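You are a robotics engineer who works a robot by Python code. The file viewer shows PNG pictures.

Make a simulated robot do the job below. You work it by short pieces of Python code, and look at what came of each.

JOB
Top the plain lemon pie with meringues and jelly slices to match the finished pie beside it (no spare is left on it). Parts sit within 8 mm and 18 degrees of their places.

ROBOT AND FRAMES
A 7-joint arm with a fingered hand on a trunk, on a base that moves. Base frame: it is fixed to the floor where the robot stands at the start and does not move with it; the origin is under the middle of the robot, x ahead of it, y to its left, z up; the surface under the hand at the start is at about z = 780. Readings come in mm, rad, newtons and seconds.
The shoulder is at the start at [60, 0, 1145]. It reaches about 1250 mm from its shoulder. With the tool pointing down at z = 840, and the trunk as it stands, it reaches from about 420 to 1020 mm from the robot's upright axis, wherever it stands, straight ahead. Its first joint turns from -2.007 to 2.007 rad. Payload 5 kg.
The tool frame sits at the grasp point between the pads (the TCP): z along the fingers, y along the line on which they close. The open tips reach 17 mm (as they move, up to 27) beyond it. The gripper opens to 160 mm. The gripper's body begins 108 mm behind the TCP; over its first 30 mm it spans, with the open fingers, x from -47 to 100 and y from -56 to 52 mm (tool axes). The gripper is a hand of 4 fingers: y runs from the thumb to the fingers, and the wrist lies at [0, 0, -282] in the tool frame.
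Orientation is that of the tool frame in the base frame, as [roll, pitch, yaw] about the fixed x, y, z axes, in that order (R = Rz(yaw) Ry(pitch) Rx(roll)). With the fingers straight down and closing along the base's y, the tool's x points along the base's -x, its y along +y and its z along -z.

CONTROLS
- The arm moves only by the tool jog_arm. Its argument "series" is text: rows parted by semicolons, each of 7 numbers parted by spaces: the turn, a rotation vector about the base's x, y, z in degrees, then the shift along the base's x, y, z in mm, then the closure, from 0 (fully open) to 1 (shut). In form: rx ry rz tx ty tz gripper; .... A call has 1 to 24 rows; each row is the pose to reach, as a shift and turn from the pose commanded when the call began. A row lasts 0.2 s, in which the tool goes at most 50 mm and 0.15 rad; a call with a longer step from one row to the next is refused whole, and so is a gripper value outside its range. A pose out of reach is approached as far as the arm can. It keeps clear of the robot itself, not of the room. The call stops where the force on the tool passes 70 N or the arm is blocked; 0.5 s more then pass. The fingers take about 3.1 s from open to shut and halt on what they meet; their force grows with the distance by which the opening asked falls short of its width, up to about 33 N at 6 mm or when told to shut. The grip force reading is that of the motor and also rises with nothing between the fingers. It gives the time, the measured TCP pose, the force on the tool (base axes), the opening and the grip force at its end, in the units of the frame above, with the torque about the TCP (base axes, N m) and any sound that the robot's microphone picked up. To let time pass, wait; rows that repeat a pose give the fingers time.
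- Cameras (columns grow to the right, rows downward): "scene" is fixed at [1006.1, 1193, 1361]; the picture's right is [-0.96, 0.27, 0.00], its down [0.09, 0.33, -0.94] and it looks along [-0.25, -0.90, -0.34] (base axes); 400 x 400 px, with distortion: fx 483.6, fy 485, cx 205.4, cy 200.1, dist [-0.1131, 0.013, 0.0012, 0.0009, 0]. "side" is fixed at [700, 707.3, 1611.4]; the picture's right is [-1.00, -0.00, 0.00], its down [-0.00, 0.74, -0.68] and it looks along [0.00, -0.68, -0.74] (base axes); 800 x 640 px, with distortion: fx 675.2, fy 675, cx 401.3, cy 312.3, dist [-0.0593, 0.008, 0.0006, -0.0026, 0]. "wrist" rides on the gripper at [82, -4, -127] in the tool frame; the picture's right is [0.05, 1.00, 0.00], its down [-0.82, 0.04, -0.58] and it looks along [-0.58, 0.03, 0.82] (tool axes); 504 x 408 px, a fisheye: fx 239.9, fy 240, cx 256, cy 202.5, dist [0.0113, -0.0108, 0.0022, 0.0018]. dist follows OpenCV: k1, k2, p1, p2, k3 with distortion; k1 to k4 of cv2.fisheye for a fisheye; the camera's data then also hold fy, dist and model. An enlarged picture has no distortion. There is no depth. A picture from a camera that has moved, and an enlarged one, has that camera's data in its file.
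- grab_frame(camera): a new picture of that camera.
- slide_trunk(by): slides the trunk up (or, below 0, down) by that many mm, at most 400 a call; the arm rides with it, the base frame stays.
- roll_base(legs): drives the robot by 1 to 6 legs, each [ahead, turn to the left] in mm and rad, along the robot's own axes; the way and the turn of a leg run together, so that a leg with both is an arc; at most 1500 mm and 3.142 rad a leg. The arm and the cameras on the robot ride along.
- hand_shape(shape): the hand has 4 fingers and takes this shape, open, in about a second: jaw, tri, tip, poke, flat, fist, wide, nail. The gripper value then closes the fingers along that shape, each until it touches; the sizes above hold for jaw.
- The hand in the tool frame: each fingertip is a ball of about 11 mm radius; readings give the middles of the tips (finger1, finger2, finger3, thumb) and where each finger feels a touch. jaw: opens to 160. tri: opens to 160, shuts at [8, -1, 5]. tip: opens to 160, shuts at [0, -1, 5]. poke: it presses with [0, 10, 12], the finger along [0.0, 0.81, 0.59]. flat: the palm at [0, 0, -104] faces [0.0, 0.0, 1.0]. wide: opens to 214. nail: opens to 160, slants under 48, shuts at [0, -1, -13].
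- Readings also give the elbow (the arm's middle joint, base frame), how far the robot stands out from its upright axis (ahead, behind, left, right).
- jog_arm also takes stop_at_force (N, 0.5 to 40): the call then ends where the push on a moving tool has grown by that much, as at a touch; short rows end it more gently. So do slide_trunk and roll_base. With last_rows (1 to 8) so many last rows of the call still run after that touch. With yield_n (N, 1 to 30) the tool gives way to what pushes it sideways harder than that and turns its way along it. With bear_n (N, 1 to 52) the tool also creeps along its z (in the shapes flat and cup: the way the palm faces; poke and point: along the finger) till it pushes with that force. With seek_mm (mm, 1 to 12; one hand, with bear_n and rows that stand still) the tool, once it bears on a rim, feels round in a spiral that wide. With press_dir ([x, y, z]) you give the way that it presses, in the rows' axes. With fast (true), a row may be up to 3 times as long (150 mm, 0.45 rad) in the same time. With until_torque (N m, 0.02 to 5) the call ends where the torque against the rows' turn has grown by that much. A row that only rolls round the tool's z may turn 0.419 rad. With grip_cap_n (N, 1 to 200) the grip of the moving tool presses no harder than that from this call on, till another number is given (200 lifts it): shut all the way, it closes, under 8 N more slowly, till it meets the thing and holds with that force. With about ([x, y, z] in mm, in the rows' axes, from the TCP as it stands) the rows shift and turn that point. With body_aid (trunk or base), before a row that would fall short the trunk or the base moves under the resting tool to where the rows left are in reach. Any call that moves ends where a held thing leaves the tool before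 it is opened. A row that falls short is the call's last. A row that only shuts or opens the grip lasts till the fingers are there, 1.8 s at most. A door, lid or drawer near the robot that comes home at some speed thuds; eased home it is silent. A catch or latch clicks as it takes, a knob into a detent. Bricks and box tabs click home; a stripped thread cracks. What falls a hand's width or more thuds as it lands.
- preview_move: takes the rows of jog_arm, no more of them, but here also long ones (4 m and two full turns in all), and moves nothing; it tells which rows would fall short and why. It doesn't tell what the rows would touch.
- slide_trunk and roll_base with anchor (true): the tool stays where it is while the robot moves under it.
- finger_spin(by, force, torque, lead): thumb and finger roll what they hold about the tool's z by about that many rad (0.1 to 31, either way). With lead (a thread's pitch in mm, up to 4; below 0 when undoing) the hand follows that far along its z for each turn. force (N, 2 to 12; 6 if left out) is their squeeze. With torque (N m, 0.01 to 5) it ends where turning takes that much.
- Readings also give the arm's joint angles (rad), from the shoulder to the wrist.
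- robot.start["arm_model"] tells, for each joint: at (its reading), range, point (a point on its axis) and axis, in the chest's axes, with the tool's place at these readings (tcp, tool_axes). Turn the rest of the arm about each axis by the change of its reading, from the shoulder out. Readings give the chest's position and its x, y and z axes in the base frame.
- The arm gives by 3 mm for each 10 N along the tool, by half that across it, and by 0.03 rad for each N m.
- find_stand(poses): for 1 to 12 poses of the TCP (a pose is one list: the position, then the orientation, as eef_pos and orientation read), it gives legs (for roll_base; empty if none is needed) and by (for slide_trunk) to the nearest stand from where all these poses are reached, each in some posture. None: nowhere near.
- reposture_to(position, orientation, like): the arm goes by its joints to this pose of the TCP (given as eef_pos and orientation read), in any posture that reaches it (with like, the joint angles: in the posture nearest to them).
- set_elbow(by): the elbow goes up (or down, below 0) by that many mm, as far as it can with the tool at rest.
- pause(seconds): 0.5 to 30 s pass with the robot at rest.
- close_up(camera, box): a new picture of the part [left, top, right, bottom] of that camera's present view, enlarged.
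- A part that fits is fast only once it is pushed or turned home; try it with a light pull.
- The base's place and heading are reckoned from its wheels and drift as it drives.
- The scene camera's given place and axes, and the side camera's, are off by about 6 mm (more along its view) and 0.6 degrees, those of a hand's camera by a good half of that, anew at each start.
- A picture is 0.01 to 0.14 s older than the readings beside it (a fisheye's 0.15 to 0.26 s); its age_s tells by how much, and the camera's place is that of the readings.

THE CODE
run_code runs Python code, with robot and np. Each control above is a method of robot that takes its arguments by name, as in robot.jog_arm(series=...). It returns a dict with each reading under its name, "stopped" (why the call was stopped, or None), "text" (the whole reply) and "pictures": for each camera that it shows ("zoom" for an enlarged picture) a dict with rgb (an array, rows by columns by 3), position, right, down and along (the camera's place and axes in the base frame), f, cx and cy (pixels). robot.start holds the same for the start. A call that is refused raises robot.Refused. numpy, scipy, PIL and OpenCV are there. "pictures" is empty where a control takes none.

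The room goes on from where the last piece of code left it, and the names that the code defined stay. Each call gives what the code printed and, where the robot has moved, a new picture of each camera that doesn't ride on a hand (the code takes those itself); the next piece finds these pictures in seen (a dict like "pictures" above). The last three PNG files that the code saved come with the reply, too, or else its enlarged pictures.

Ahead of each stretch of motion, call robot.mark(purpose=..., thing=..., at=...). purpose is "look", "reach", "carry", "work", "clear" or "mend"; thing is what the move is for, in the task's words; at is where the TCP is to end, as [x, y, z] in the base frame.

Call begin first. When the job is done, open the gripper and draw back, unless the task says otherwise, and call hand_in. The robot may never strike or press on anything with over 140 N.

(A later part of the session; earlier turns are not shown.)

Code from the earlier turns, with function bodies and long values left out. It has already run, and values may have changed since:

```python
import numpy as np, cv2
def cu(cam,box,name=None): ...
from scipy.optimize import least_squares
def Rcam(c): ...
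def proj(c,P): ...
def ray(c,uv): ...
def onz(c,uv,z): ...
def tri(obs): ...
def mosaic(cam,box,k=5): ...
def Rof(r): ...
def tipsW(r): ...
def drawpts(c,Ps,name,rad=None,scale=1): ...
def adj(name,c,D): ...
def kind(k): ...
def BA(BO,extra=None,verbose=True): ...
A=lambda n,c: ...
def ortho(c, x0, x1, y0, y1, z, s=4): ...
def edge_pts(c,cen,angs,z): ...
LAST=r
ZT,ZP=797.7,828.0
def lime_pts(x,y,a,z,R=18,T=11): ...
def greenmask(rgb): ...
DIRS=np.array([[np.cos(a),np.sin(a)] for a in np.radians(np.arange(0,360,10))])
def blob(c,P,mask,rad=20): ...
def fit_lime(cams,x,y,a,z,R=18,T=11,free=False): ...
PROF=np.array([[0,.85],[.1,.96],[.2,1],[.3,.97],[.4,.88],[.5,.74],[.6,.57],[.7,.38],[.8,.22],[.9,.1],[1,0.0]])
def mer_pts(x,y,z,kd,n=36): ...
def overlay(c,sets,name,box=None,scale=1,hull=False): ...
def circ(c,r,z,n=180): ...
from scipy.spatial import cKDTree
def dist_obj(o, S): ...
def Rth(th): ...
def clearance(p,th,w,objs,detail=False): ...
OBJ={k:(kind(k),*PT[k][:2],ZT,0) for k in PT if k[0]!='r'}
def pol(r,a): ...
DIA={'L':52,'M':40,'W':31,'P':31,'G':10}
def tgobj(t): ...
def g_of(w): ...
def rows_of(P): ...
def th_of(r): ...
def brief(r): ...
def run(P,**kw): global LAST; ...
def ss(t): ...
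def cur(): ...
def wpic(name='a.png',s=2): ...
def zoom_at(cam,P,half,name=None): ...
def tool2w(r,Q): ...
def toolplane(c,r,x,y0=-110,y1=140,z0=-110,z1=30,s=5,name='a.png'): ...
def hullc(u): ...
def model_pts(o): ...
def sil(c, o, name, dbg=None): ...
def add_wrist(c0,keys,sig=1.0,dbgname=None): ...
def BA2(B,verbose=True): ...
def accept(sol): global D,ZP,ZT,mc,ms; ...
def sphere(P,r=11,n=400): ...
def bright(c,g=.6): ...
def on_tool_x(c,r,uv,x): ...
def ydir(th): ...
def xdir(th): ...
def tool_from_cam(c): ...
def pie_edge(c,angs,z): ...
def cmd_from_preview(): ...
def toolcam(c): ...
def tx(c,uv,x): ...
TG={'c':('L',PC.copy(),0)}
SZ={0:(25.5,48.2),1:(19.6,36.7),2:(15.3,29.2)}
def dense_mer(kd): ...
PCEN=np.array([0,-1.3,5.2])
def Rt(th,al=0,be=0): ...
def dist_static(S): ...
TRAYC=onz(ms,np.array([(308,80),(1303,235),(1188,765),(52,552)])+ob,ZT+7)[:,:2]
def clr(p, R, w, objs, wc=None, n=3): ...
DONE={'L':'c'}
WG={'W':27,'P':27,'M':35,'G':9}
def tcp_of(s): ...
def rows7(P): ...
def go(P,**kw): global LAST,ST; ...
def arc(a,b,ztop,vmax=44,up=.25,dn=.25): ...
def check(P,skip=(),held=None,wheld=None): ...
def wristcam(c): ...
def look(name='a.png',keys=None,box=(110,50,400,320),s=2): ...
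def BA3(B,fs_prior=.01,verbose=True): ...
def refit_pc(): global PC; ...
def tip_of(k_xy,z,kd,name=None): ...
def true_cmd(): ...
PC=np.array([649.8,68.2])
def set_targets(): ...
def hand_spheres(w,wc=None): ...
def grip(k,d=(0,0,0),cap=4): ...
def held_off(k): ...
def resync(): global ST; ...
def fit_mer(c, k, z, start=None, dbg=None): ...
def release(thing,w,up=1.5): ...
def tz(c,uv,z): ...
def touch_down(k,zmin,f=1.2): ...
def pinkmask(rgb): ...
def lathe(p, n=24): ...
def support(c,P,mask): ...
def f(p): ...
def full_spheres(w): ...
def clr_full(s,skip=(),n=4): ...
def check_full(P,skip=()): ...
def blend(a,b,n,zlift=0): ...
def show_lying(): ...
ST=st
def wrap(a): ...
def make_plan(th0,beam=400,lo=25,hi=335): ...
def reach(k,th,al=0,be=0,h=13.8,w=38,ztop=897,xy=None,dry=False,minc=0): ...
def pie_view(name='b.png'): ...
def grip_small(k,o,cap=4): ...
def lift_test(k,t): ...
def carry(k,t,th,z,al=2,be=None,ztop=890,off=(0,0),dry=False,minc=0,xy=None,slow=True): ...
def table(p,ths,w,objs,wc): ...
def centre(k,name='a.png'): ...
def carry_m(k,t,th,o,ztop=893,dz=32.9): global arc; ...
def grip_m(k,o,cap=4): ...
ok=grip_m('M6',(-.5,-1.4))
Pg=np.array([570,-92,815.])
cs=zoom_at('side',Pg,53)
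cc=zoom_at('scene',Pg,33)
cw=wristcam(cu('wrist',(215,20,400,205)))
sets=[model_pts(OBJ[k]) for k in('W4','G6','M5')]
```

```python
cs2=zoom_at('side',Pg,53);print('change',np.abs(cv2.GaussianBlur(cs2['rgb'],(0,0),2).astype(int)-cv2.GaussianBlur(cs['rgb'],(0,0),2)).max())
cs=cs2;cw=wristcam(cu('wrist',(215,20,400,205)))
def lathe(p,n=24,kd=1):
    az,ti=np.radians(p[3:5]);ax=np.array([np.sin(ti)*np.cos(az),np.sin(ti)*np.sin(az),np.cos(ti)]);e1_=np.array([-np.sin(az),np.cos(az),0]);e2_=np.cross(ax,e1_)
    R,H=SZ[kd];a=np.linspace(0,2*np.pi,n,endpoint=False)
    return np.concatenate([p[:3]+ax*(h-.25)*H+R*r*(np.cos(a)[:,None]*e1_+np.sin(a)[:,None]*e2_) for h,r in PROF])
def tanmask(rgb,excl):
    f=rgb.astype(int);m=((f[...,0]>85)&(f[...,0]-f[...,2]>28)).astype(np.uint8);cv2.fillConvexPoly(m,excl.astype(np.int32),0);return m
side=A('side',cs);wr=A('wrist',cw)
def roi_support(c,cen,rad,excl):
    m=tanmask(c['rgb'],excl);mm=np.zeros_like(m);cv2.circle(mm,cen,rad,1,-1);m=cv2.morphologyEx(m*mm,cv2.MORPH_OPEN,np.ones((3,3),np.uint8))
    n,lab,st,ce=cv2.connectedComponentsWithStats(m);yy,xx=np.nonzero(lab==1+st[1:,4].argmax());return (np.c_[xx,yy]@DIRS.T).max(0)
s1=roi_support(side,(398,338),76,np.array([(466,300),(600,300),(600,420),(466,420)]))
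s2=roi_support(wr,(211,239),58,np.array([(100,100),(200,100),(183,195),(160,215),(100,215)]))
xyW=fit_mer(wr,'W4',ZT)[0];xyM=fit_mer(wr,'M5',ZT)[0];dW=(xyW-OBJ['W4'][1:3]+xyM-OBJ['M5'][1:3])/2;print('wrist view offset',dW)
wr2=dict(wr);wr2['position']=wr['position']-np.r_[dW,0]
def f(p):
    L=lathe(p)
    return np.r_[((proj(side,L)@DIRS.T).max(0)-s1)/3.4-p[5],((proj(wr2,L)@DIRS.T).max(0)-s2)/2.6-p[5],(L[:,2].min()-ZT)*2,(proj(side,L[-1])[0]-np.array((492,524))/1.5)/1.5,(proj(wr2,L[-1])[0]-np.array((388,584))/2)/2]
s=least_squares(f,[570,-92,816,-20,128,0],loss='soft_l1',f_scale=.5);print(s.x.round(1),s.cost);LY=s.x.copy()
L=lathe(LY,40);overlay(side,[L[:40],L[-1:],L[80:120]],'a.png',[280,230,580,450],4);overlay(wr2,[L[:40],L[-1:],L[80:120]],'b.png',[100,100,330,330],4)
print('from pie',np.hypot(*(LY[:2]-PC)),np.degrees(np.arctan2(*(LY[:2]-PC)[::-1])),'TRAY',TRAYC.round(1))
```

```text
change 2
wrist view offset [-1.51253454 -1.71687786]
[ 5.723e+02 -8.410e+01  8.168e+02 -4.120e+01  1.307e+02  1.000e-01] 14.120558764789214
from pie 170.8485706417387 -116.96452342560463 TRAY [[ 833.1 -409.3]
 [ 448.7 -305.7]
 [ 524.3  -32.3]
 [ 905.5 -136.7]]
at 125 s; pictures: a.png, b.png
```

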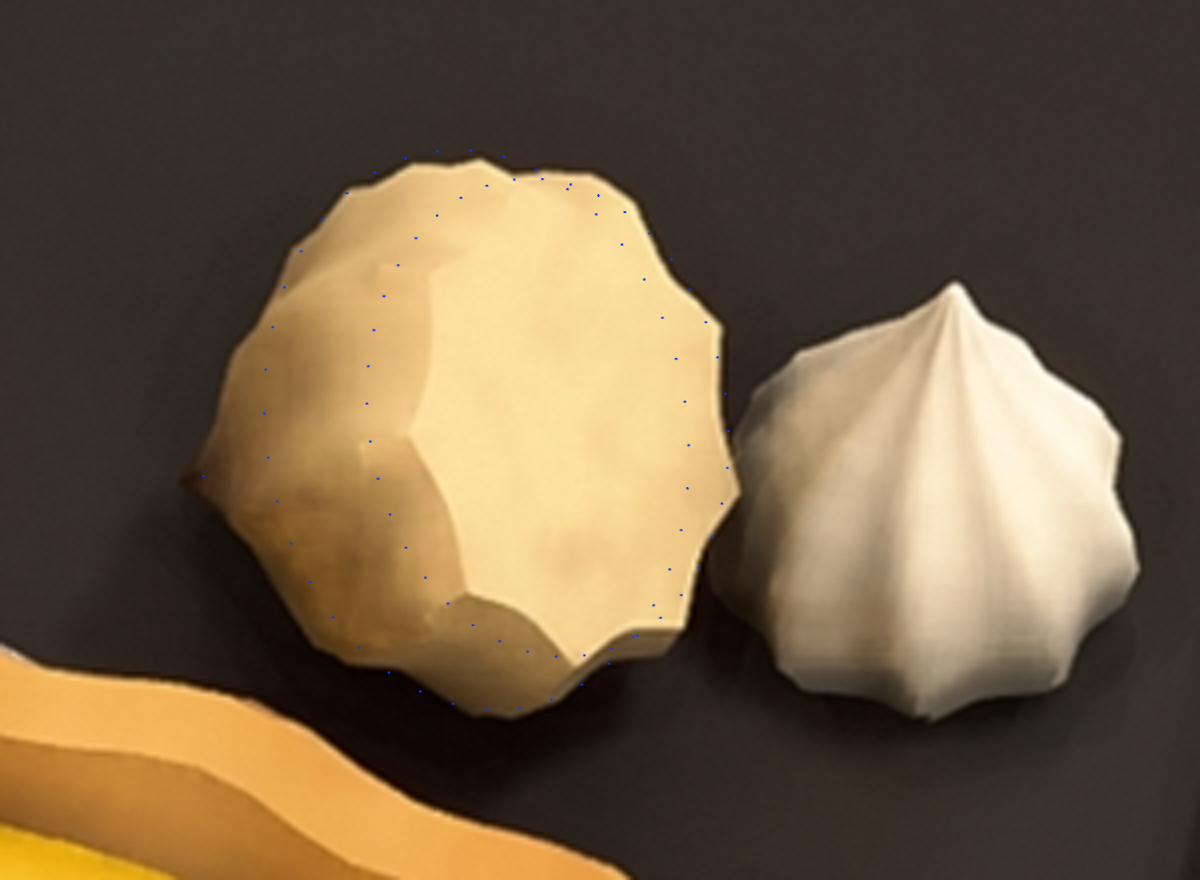

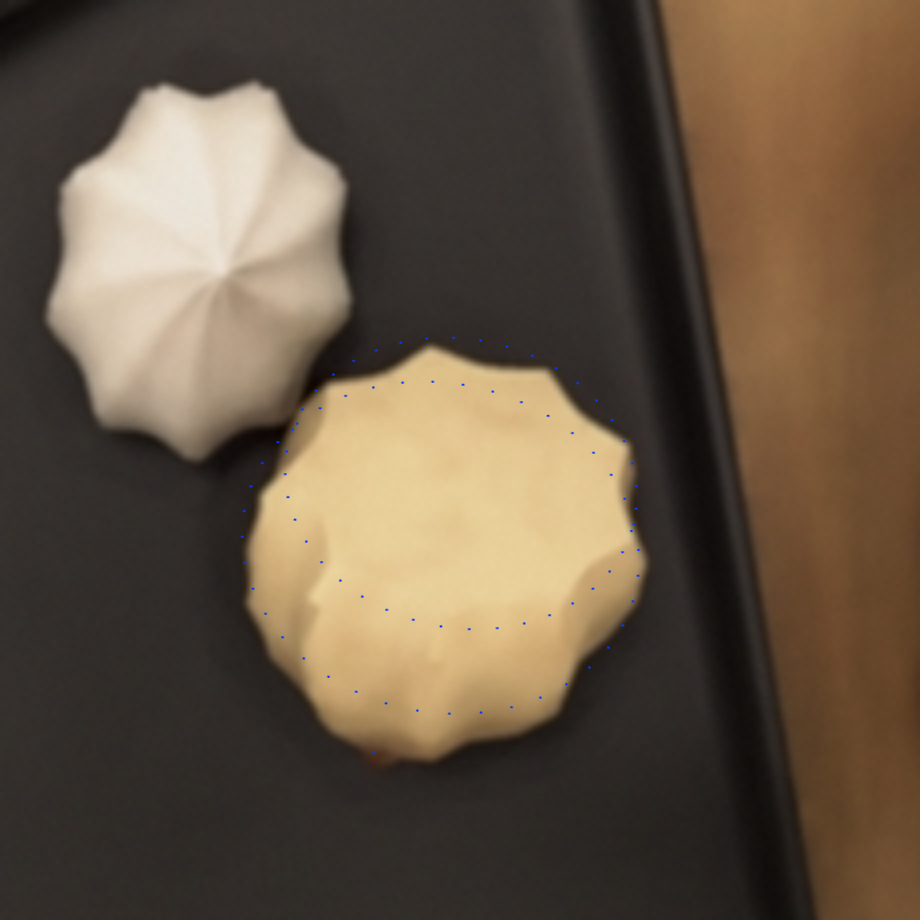

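```python
def clr_lying(s,L):
    H=hand_spheres(s[6]);S=s[:3]+(H[:,:3]-PCEN)@Rt(*s[3:6]).T;d=cKDTree(L).query(S)[0]-H[:,3];return round(float(d.min()),1),int(d.argmin())
def dense_lathe(p):
    L=lathe(p,60).reshape(len(PROF),60,3);c=L[0].mean(0)
    return np.concatenate([L.reshape(-1,3),((L[1:]+L[:-1])/2).reshape(-1,3)]+[c+(L[0]-c)*f for f in(.25,.5,.75)])
u=ydir(139);v=ydir(49)
PS=np.r_[LY[:2]-2.5*u+3*v,ZT+15.5,139,1.5,0,46]
print(clr_full(PS,['M6']),clr_lying(PS,dense_lathe(LY)))
PE=PS.copy();PE[:2]-=38*u;print(clr_full(PE,['M6']),clr_full((PS+PE)/2,['M6']),clr_full(PS*.75+PE*.25,['M6']))
b=PS.copy();b[2]=838
P=blend(ST,b,14,0);P[:,2]=ST[2]+(b[2]-ST[2])*ss((np.arange(1,15)/14-.45)/.55);P[:,:2]=ST[:2]+(b[:2]-ST[:2])*ss(np.arange(1,15)/11)[:,None];P[:,3]=ST[3]+(139-ST[3])*np.clip(np.arange(1,15)/12,0,1)
cl=check_full(P,['M6']);t=robot.preview_move(series=rows7(P))['text'].split('\n')[0];print(t)
if cl>3 and 'every' in t:
    robot.mark(purpose='mend',thing='toasted meringue',at=list(tcp_of(PS)[0].round(1)));r=go(P)
    cw=wristcam(cu('wrist',(110,50,400,320)));H=hand_spheres(46);S=PS[:3]+(H[[0,6],:3]-PCEN)@Rt(*PS[3:6]).T
    overlay(bright(A('wrist',cw),.7),[lathe(LY),model_pts(OBJ['W4']),sphere(S[0],10.7),sphere(S[1],12)],'a.png',None,2,True)
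```

```text
[(4.4, 'W4', 0), (6.1, 'board', 6), (6.5, 'static', 0), (33.0, 'M5', 8)] (3.4, 0)
[(-2.6, 'static', 16), (6.1, 'board', 6), (8.4, 'M5', 6), (14.0, 'W4', 1)] [(1.4, 'static', 16), (5.1, 'W4', 0), (6.1, 'board', 6), (19.4, 'M5', 7)] [(3.3, 'W4', 0), (4.3, 'static', 16), (6.1, 'board', 6), (25.9, 'M5', 8)]
rows 14 least (13.7, 'static', 15, 13)
every row is in reach
t 128.4 err [0.8 0.9 1.5] rot [-0.4 -0.3  0.2] w 46.3 gf 0.1 F [-0.4, 0.4, 0.0] tips [[29.9, 124.4, -14.6], [-0.1, 33.5, 6.0], [-30.1, 124.9, -14.9], [-0.3, -36.1, 3.6]] touch None
at 128 s; pictures: scene, side, a.png
```

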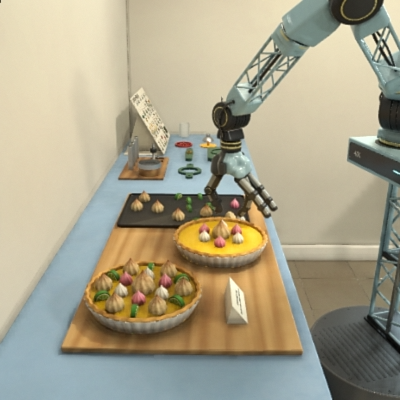

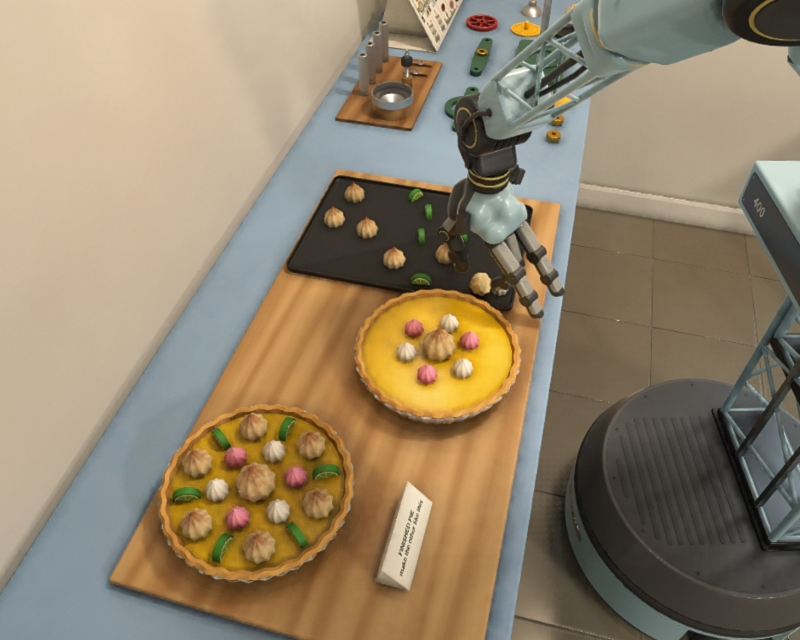

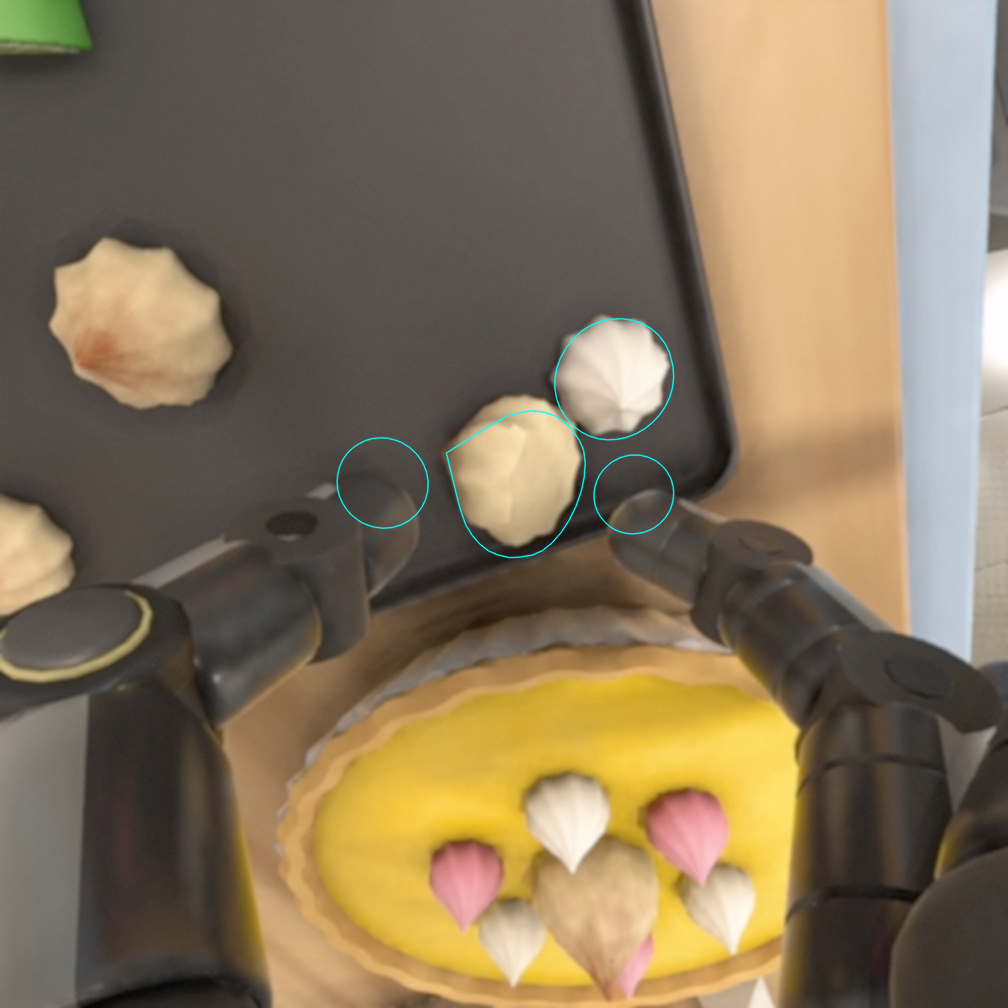

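```python
fb0=PS[:2]+33.8*u-.7*v
def pose_f(fb,z,th): return np.r_[fb-33.8*ydir(th),z,th,1.5,0,46]
P=[pose_f(fb0,z,139+d) for z,d in((833,.5),(825,1),(818.5,1.5),(815,2))]
P+=[pose_f(fb0-d*ydir(137),814.2,141+d*.25) for d in(2,6,11,17,23,29,34,37.5,39)]
P=np.array(P);cl=check_full(P,['M6'])
if cl>1.5:
    robot.mark(purpose='mend',thing='toasted meringue',at=list(tcp_of(P[-1])[0].round(1)));r=go(P)
    Pg=np.r_[ST[:2],815];cs=zoom_at('side',Pg,53);cw=wristcam(cu('wrist',(150,70,360,280)))
    sets=[model_pts(OBJ[k]) for k in('W4','M5')]
    overlay(A('side',cs),sets,'a.png',None,1.5,True);overlay(A('wrist',cw),sets,'c.png',None,2,True)
```

```text
rows 13 least (2.5, 'W4', 0, 6)
t 131.3 err [1.  2.  1.5] rot [ 0.  -0.4  0.1] w 46.4 gf 0.1 F [0.2, -0.7, 0.8] tips [[29.9, 124.4, -14.6], [-0.1, 33.5, 6.0], [-30.1, 124.9, -14.9], [-0.3, -36.1, 3.6]] touch None
at 131 s; pictures: scene, side, a.png, c.png
```

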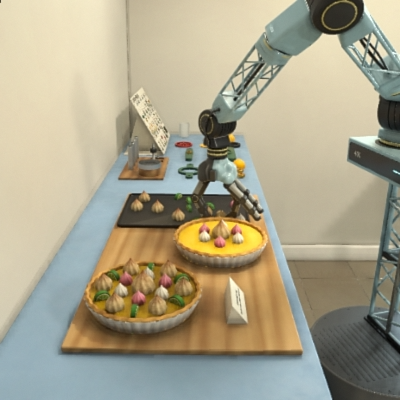

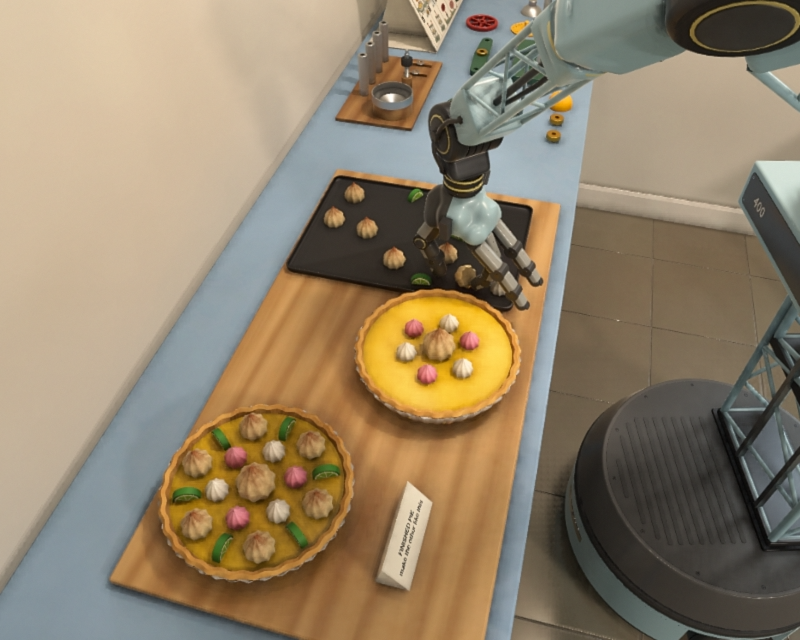

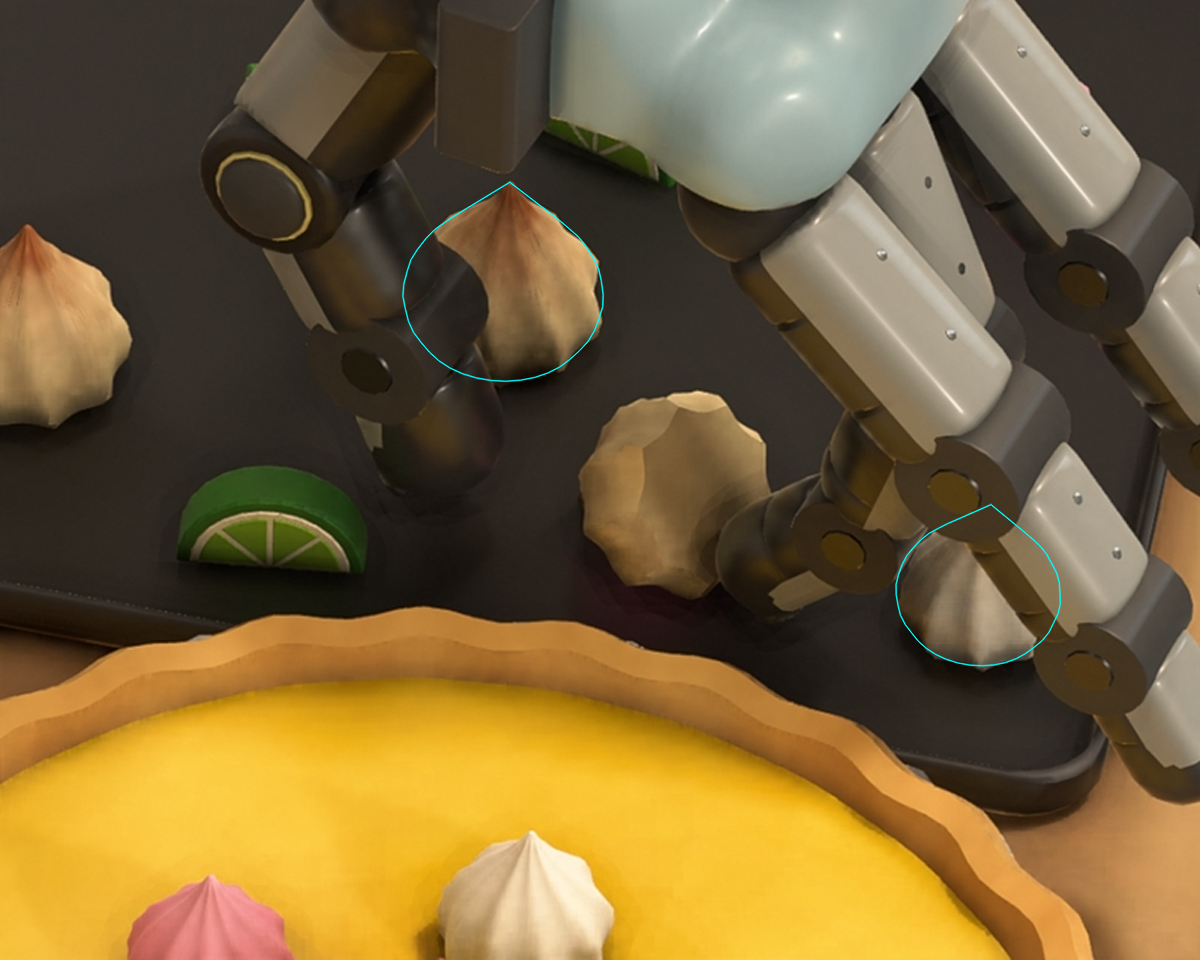

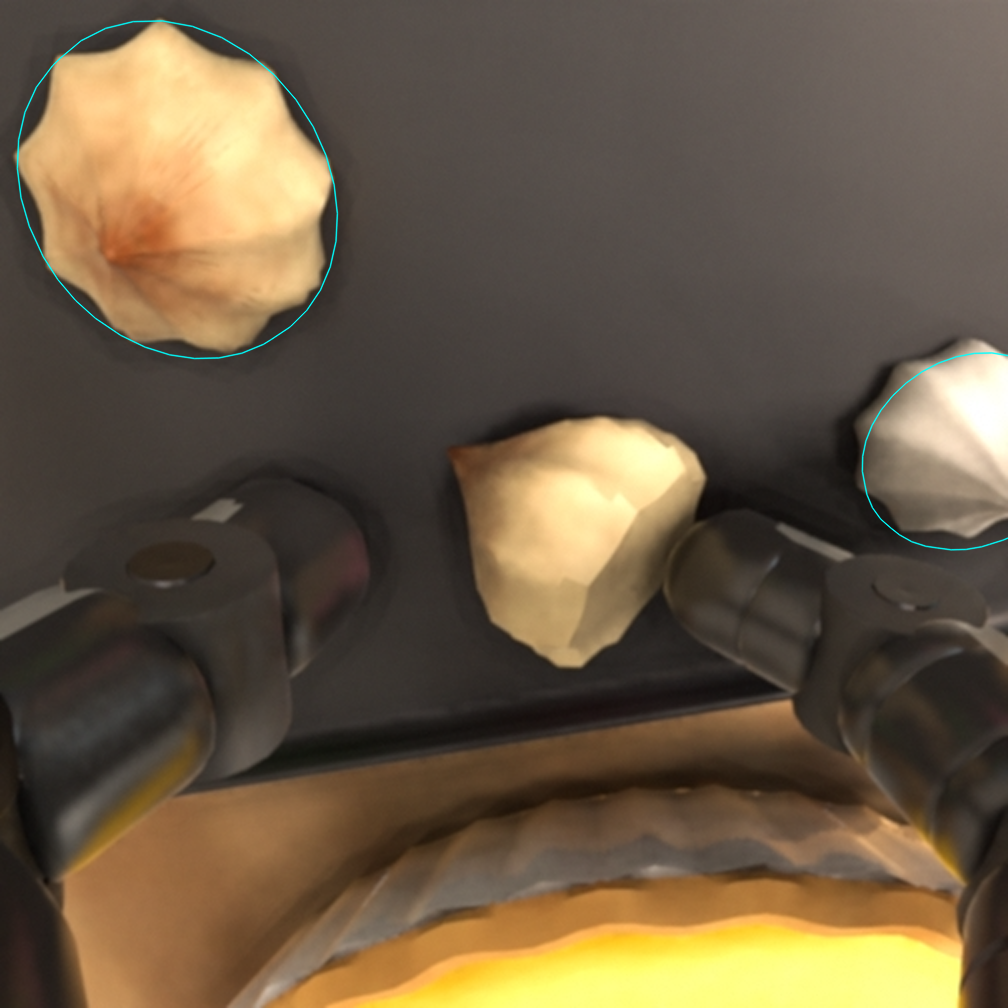

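```python
PROF[0,1]=.82
side=A('side',cs);wr=A('wrist',cw);wr2=dict(wr);wr2['position']=wr['position']+np.r_[-.9*xdir(ST[3]),0.8]
def pts_support(P): return (np.array(P)@DIRS.T).max(0)
s1=pts_support(np.array([(580,478),(585,530),(625,583),(690,598),(716,580),(755,540),(768,490),(765,445),(725,398),(700,391),(640,398),(612,415)])/1.5)
s2=pts_support(np.array([(450,449),(570,420),(610,417),(650,426),(685,443),(705,475),(695,520),(620,636),(580,667),(555,664),(490,618),(478,590)])/2)
def f(p):
    L=lathe(p)
    return np.r_[((proj(side,L)@DIRS.T).max(0)-s1)/3.4-p[5],((proj(wr2,L)@DIRS.T).max(0)-s2)/3.2-p[5],(L[:,2].min()-ZT)*2,(proj(wr2,L[-1])[0]-np.array((451,450))/2)/1.5]
s=least_squares(f,[598,-108,816,-55,128,0],loss='soft_l1',f_scale=.5);print(s.x.round(1),s.cost);LY=s.x.copy()
L=lathe(LY,40);overlay(side,[L[:40],L[-1:],L[80:120]],'a.png',[330,220,580,440],4);overlay(wr2,[L[:40],L[-1:],L[80:120]],'b.png',[190,170,400,360],4)
def floor_clr(s):
    R=Rt(*s[3:6]);w=s[6];N=np.array([[x,-w/2-17,19] for x in(-7.7,7.7)]+[[x,w/2+8,18.7] for x in(-6,6)]+[[x,y,z] for x in(30,-30) for y,z in((106,-1),)])
    z=s[2]+((N-PCEN)@R.T)[:,2];return round(z[:4].min()-ZT,1),round(z[4:].min()-11.5-ZT,1)
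az=LY[3]
for B in(-42,-46,-50):
    for al in(6,8,10):
        th=az+270+np.degrees(np.arcsin(-np.tan(np.radians(al))*np.cos(np.radians(LY[4]))/np.sin(np.radians(LY[4]))))
        s=np.r_[LY[:2],818.5,th,al,B,48];print(B,al,round(th,1),floor_clr(s),[c for c in clr_full(s,['M6'],4) if c[1]!='board'])
```

```text
[ 595.5 -103.8  815.4  -47.8  124.1    0. ] 6.745734074866771
-42 6 226.2 (np.float64(0.6), np.float64(4.4)) [(3.0, 'P2', 18), (5.2, 'static', 6), (20.8, 'G6', 10)]
-42 8 227.6 (np.float64(-0.7), np.float64(8.2)) [(4.2, 'static', 6), (7.6, 'P2', 12), (20.6, 'G6', 10)]
-42 10 229.0 (np.float64(-2.0), np.float64(12.0)) [(3.4, 'static', 6), (11.2, 'P2', 12), (20.5, 'G6', 10)]
-46 6 226.2 (np.float64(0.9), np.float64(2.6)) [(1.1, 'P2', 18), (5.1, 'static', 6), (18.6, 'G5', 24)]
-46 8 227.6 (np.float64(-0.4), np.float64(6.4)) [(4.2, 'static', 6), (6.1, 'P2', 12), (18.3, 'G6', 10)]
-46 10 229.0 (np.float64(-1.7), np.float64(10.2)) [(3.4, 'static', 6), (9.5, 'P2', 12), (18.3, 'G6', 10)]
-50 6 226.2 (np.float64(1.2), np.float64(0.9)) [(-0.9, 'P2', 18), (5.1, 'static', 6), (12.1, 'M4', 68)]
-50 8 227.6 (np.float64(-0.1), np.float64(4.7)) [(4.2, 'P2', 18), (4.2, 'static', 6), (11.3, 'M4', 68)]
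-50 10 229.0 (np.float64(-1.4), np.float64(8.5)) [(3.4, 'static', 6), (7.9, 'P2', 12), (11.2, 'M4', 68)]
at 131 s; pictures: a.png, b.png
```

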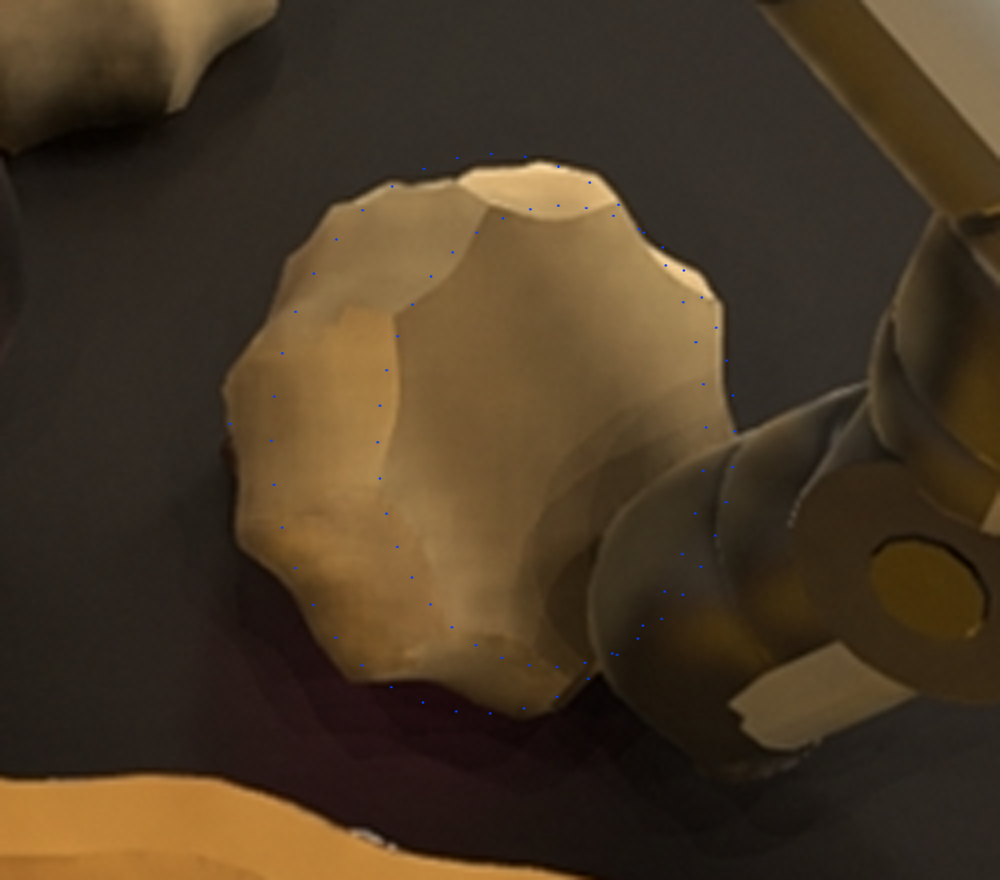

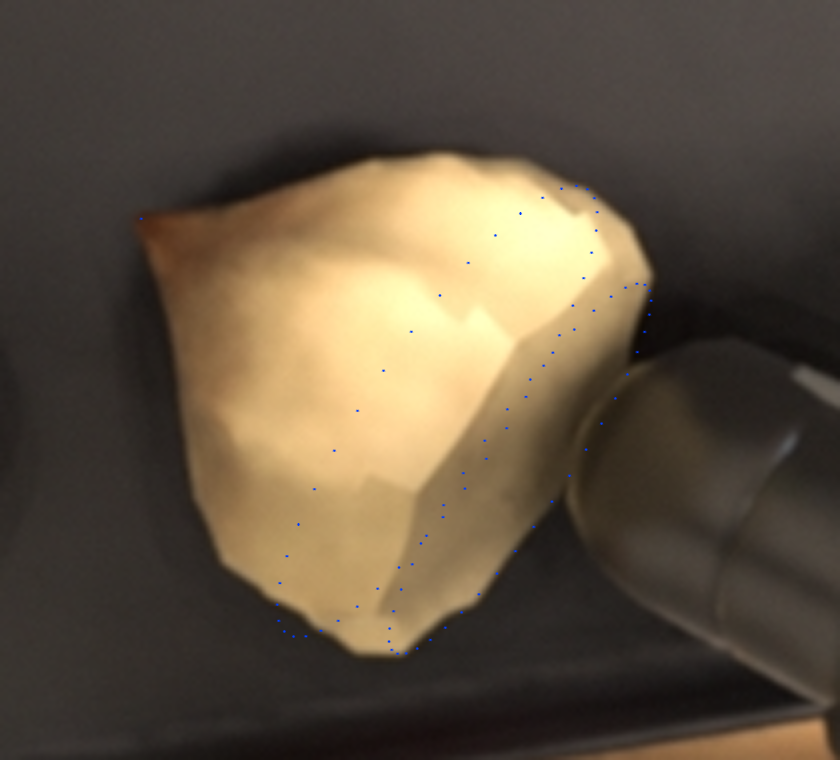

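```python
GP=np.r_[LY[:2],819.2,227,7.5,-46,48]
a=ST.copy();a1=a+np.r_[2*ydir(137),3,0,0,0,0];a2=a+np.r_[3*ydir(137),15,0,0,0,0];a3=a+np.r_[3*ydir(137),33,3,0,0,0]
b=GP.copy();b[2]=840
P=np.r_[[a1,a2,a3],blend(a3,b,14,28)]
cl=check_full(P,['M6']);print('lying',min(clr_lying(s,dense_lathe(LY)) for s in P));t=robot.preview_move(series=rows7(P))['text'].split('\n')[0];print(t)
for tg in('m1','m2','m3'):
    for dth in(-8,0,8):
        s=np.r_[TG[tg][1],848,TG[tg][2]+90+dth,2,50,46]
        Q=[b+(s-b)*f+[0,0,60*np.sin(np.pi*f),0,0,0,0] for f in np.arange(1,9)/8]
        print(tg,round(s[3]),[c for c in clr_full(s,['M6'],3)],robot.preview_move(series=rows7([a3,b]+Q))['text'].split('\n')[:-1])
```

```text
rows 17 least (7.9, 'board', 6, 0)
lying (1.5, 0)
every row is in reach
m1 182 [(7.0, 'static', 2), (11.2, 'P4', 6), (20.4, 'W1', 0)] ['every row is in reach']
m1 190 [(6.7, 'static', 8), (15.7, 'P4', 6), (16.0, 'W1', 0)] ['every row is in reach']
m1 198 [(4.6, 'static', 7), (11.7, 'W1', 0), (20.1, 'P4', 6)] ['every row is in reach']
m2 242 [(7.0, 'static', 2), (11.0, 'W1', 6), (23.8, 'P3', 0)] ['every row is in reach']
m2 250 [(6.7, 'static', 8), (15.4, 'W1', 6), (19.3, 'P3', 0)] ['every row is in reach']
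m2 258 [(4.6, 'static', 7), (14.9, 'P3', 0), (19.8, 'W1', 6)] ['would fall short: row 10 (row 10: joint 4 at its end (1 is at the shoulder); short by 16.0 mm and 0.122 rad; the last pose is in reach with the trunk moved by 50.0 mm; with body_aid the robot looks for a place from which the rows are in reach)']
m3 302 [(7.0, 'static', 2), (13.3, 'P3', 6), (21.2, 'W2', 0)] ['would fall short: row 10 (row 10: joint 4, 5, 7 at its end (1 is at the shoulder); short by 12.0 mm and 0.14 rad; another posture of the arm reaches the last pose; with body_aid the robot looks for a place from which the rows are in reach)']
m3 310 [(6.7, 'static', 8), (16.9, 'W2', 0), (17.7, 'P3', 6)] ['would fall short: row 10 (row 10: joint 5, 7 at its end (1 is at the shoulder); short by 18.0 mm and 0.227 rad; another posture of the arm reaches the last pose; with body_aid the robot looks for a place from which the rows are in reach)']
m3 318 [(4.6, 'static', 7), (12.5, 'W2', 0), (17.2, 'G6', 21)] ['would fall short: row 10 (row 10: joint 5, 7 at its end (1 is at the shoulder); short by 25.0 mm and 0.332 rad; another posture of the arm reaches the last pose; with body_aid the robot looks for a place from which the rows are in reach)']
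at 131 s; pictures: scene, side
```

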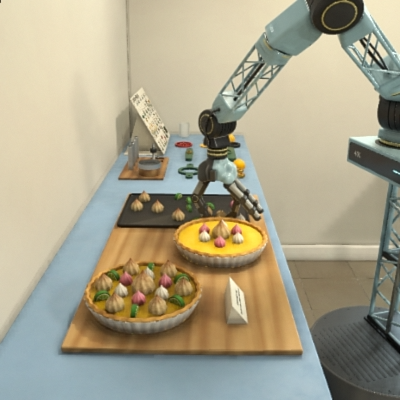

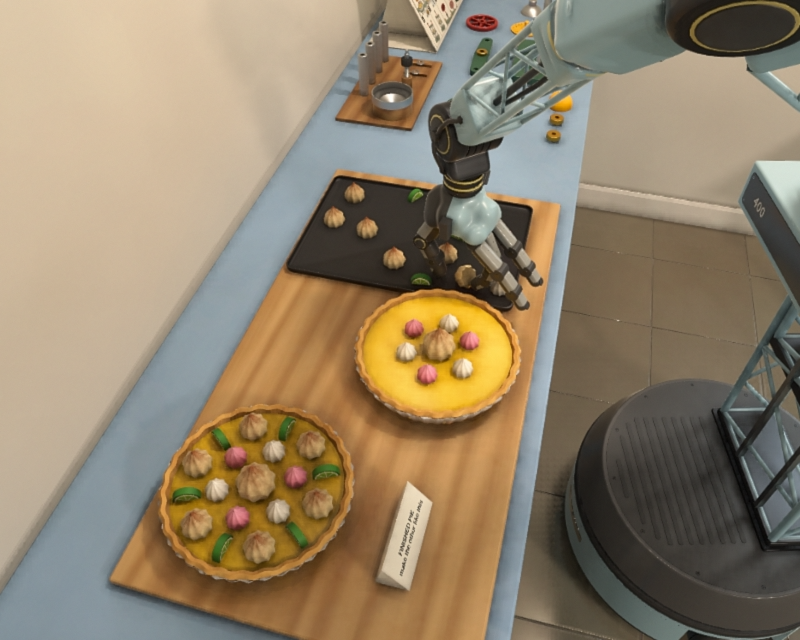

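```python
robot.mark(purpose='mend',thing='toasted meringue',at=list(tcp_of(GP)[0].round(1)));r=go(P);print(r['joint angles'],r['elbow'])
v=show_lying()
```

```text
t 135.2 err [2.4 1.  2. ] rot [ 0.4 -0.2 -0.3] w 47.7 gf 0.1 F [1.4, -0.5, -0.1] tips [[29.9, 124.4, -14.6], [-0.6, 33.4, 6.5], [-30.1, 124.9, -14.9], [-0.3, -36.1, 3.6]] touch None 
[-0.061, 1.068, -0.567, 1.55, -2.529, -1.555, -1.539] [512.8, 4.0, 1352.8]
at 135 s; pictures: scene, side, a.png, b.png, c.png
```

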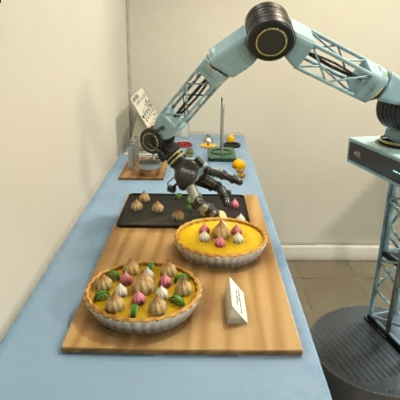

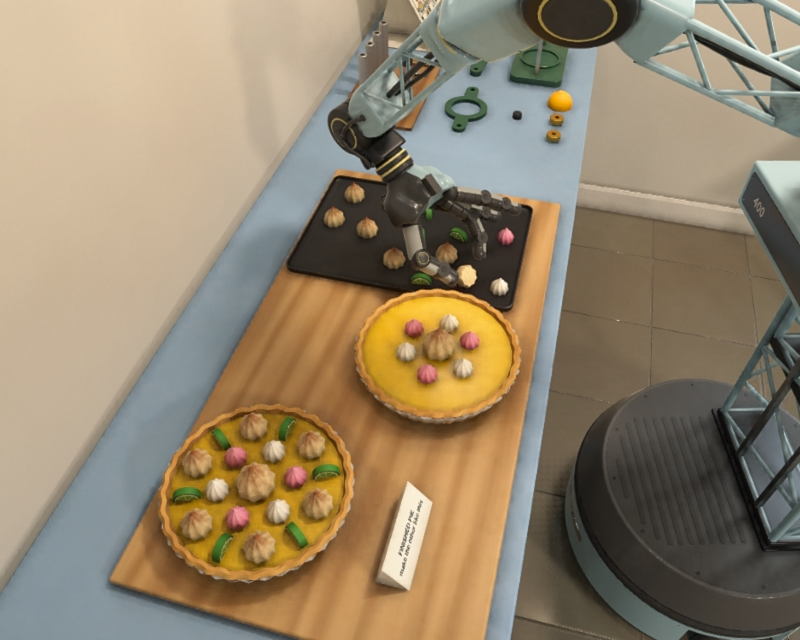

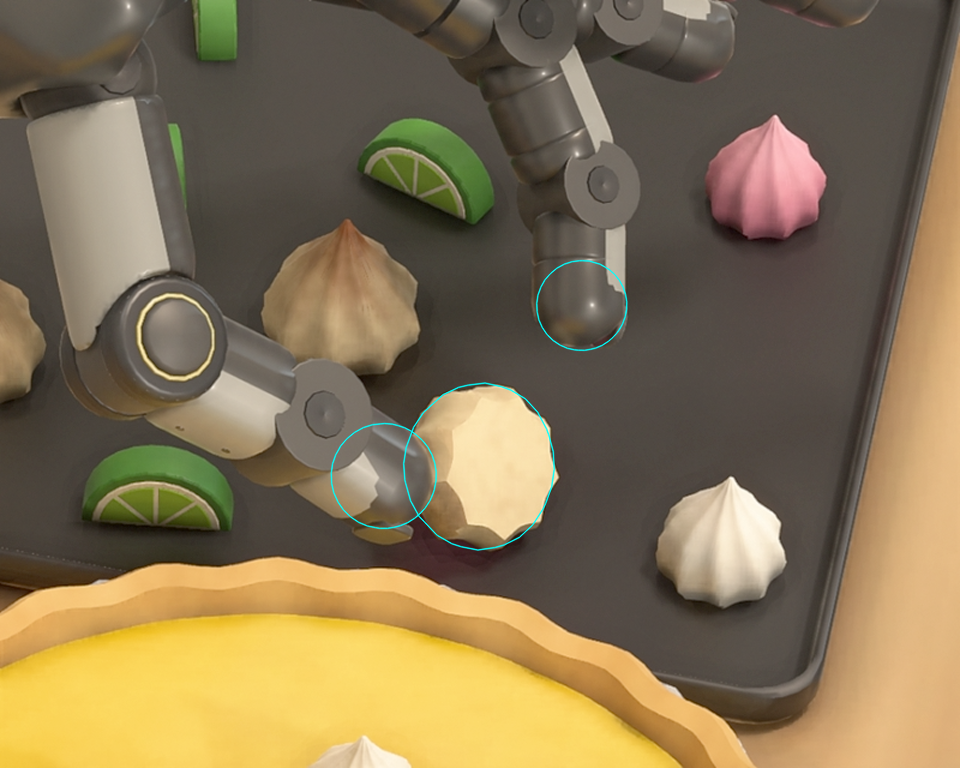

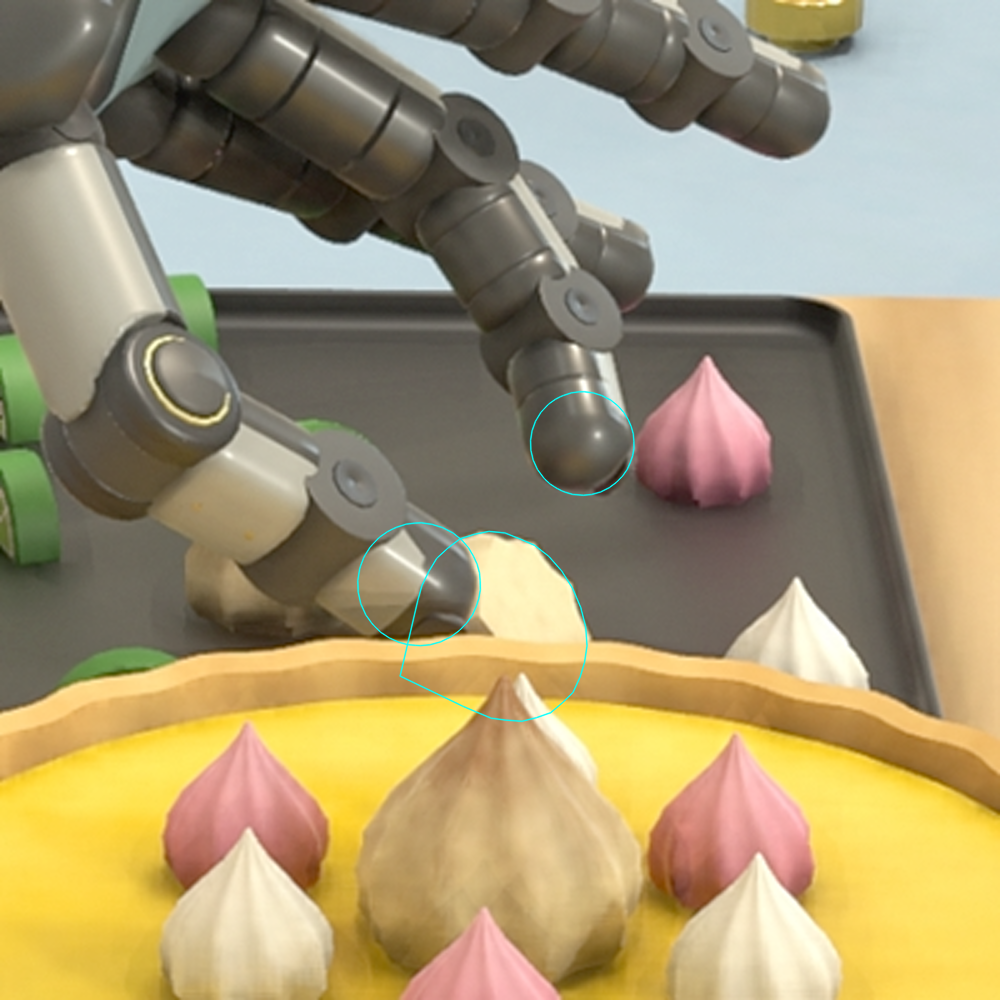

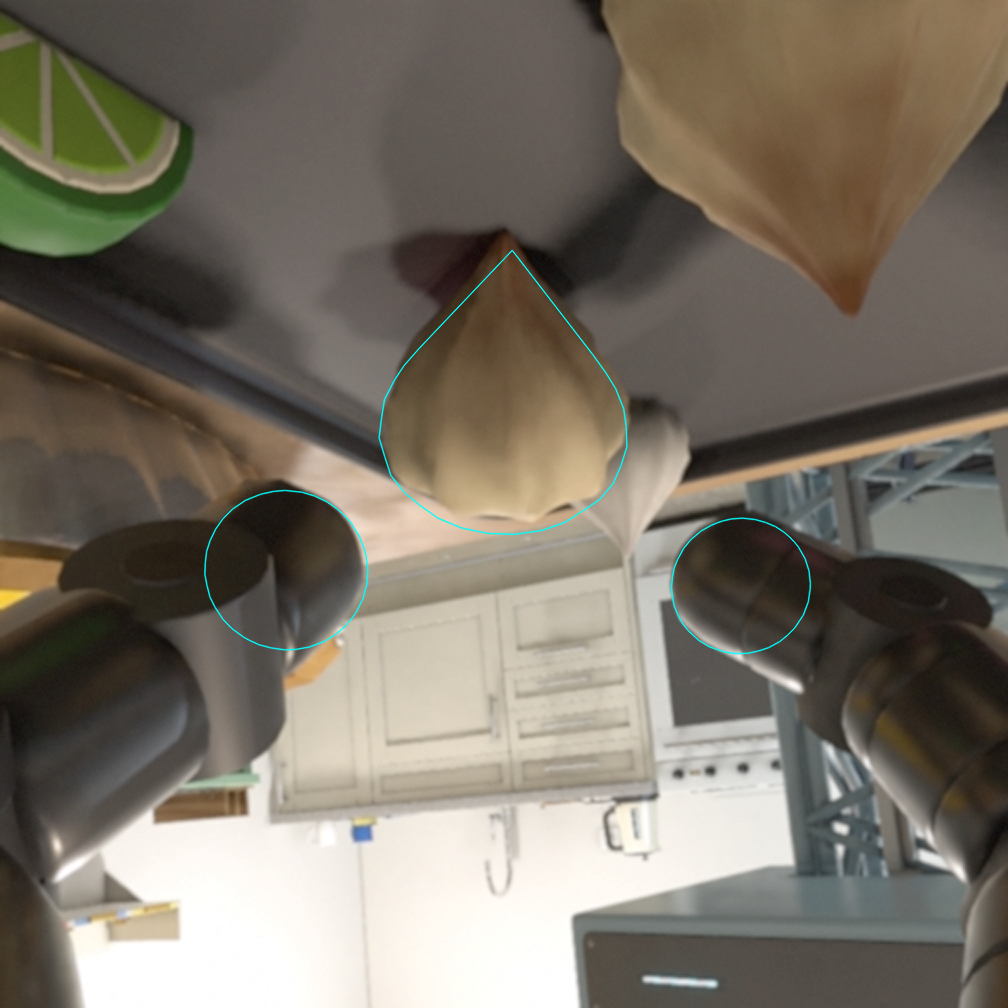

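```python
print(SZ,PROF,DIA,WG,PCEN,TG,OBJ,DONE)
show_lying()
```

```text
{0: (25.5, 48.2), 1: (19.6, 36.7), 2: (15.3, 29.2)} [[0.   0.82]
 [0.1  0.96]
 [0.2  1.  ]
 [0.3  0.97]
 [0.4  0.88]
 [0.5  0.74]
 [0.6  0.57]
 [0.7  0.38]
 [0.8  0.22]
 [0.9  0.1 ]
 [1.   0.  ]] {'L': 52, 'M': 40, 'W': 31, 'P': 31, 'G': 10} {'W': 24, 'P': 24, 'M': 33, 'G': 9} [ 0.  -1.3  5.2] {'c': ('L', array([649.8,  68.2]), 0), 's0': ('W', array([699.28941741,  77.19375142]), 10.3), 'm0': ('M', array([714.77934169, 123.30648921]), 40.3), 'g0': ('G', array([738.34965341,  84.29219936]), 10.3), 's1': ('P', array([666.7558915, 115.5559684]), 70.3), 'm1': ('M', array([634.56605127, 152.02700523]), 100.3), 'g1': ('G', array([680.13857326, 152.93234903]), 70.3), 's2': ('W', array([617.26647409, 106.56221698]), 130.3), 'm2': ('M', array([569.58670958,  96.92051602]), 160.3), 'g2': ('G', array([591.58891984, 136.84014967]), 130.3), 's3': ('P', array([600.31058259,  59.20624858]), 190.3), 'm3': ('M', array([584.82065831,  13.09351079]), 220.3), 'g3': ('G', array([561.25034659,  52.10780064]), 190.3), 's4': ('W', array([632.8441085,  20.8440316]), 250.3), 'm4': ('M', array([665.03394873, -15.62700523]), 280.3), 'g4': ('G', array([619.46142674, -16.53234903]), 250.3), 's5': ('P', array([682.33352591,  29.83778302]), 310.3), 'm5': ('M', array([730.01329042,  39.47948398]), 340.3), 'g5': ('G', array([ 7.08011080e+02, -4.40149673e-01]), 310.3)} {'L': (0, 649.1, 67.0, 829.6, 0), 'M1': (1, np.float64(793.075537918844), np.float64(-342.68268593117205), np.float64(798.4261335606916), 0), 'M2': (1, np.float64(828.0025912300849), np.float64(-270.7422561705578), np.float64(798.4261335606916), 0), 'M3': (1, np.float64(765.8883131384556), np.float64(-238.7415463329664), np.float64(798.4261335606916), 0), 'M4': (1, np.float64(715.9930735984445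), np.float64(-158.01392535778345), np.float64(798.4261335606916), 0), 'M5': (1, np.float64(623.4916171497176), np.float64(-169.11245730330177), np.float64(798.4261335606916), 0), 'M6': (1, np.float64(598.2319068828634), np.float64(-264.9196445553337), np.float64(798.4261335606916), 0), 'P1': (2, np.float64(684.6335259093761), np.float64(30.3377830163069), 829.6, 0), 'P2': (2, np.float64(513.8834585860943), np.float64(-215.58116788969843), np.float64(798.4261335606916), 0), 'P3': (2, 601.5, 56.6, 829.6, 0), 'P4': (2, np.float64(667.4780398243379), np.float64(117.77373795829384), 829.6, 0), 'W1': (2, np.float64(615.0664740906238), np.float64(107.76221698369312), 829.6, 0), 'W2': (2, np.float64(631.1441085013189), np.float64(20.844031595954505), 829.6, 0), 'W3': (2, np.float64(698.1894174080571), np.float64(77.19375142035238), 829.6, 0), 'W4': (2, np.float64(538.8564625920618), np.float64(-87.53254015171045), np.float64(798.4261335606916), 0), 'G1': ('G', np.float64(674.4281504593997), np.float64(-341.02786781210636), np.float64(798.4261335606916), np.float64(45.21110357899037)), 'G2': ('G', np.float64(650.9138566541593), np.float64(-292.14534880891694), np.float64(798.4261335606916), np.float64(90.90894487211766)), 'G3': ('G', np.float64(602.9106394299913), np.float64(-323.134915061421), np.float64(798.4261335606916), np.float64(86.53766818094637)), 'G4': ('G', np.float64(666.4989681825896), np.float64(-222.1309563756985), np.float64(798.4261335606916), np.float64(92.28833448595218)), 'G5': ('G', np.float64(599.2735334326112), np.float64(-223.73556020846567), np.float64(798.4261335606916), np.float64(-38.33948995497954)), 'G6': ('G', np.float64(670.4156722000895), np.float64(-107.82272720129824), np.float64(798.4261335606916), np.float64(-14.354375488715258))} {'L': 'c',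 'W2': 's4', 'P3': 's3', 'W1': 's2', 'P4': 's1', 'W3': 's0', 'P1': 's5'}
at 135 s; pictures: a.png, b.png, c.png
```

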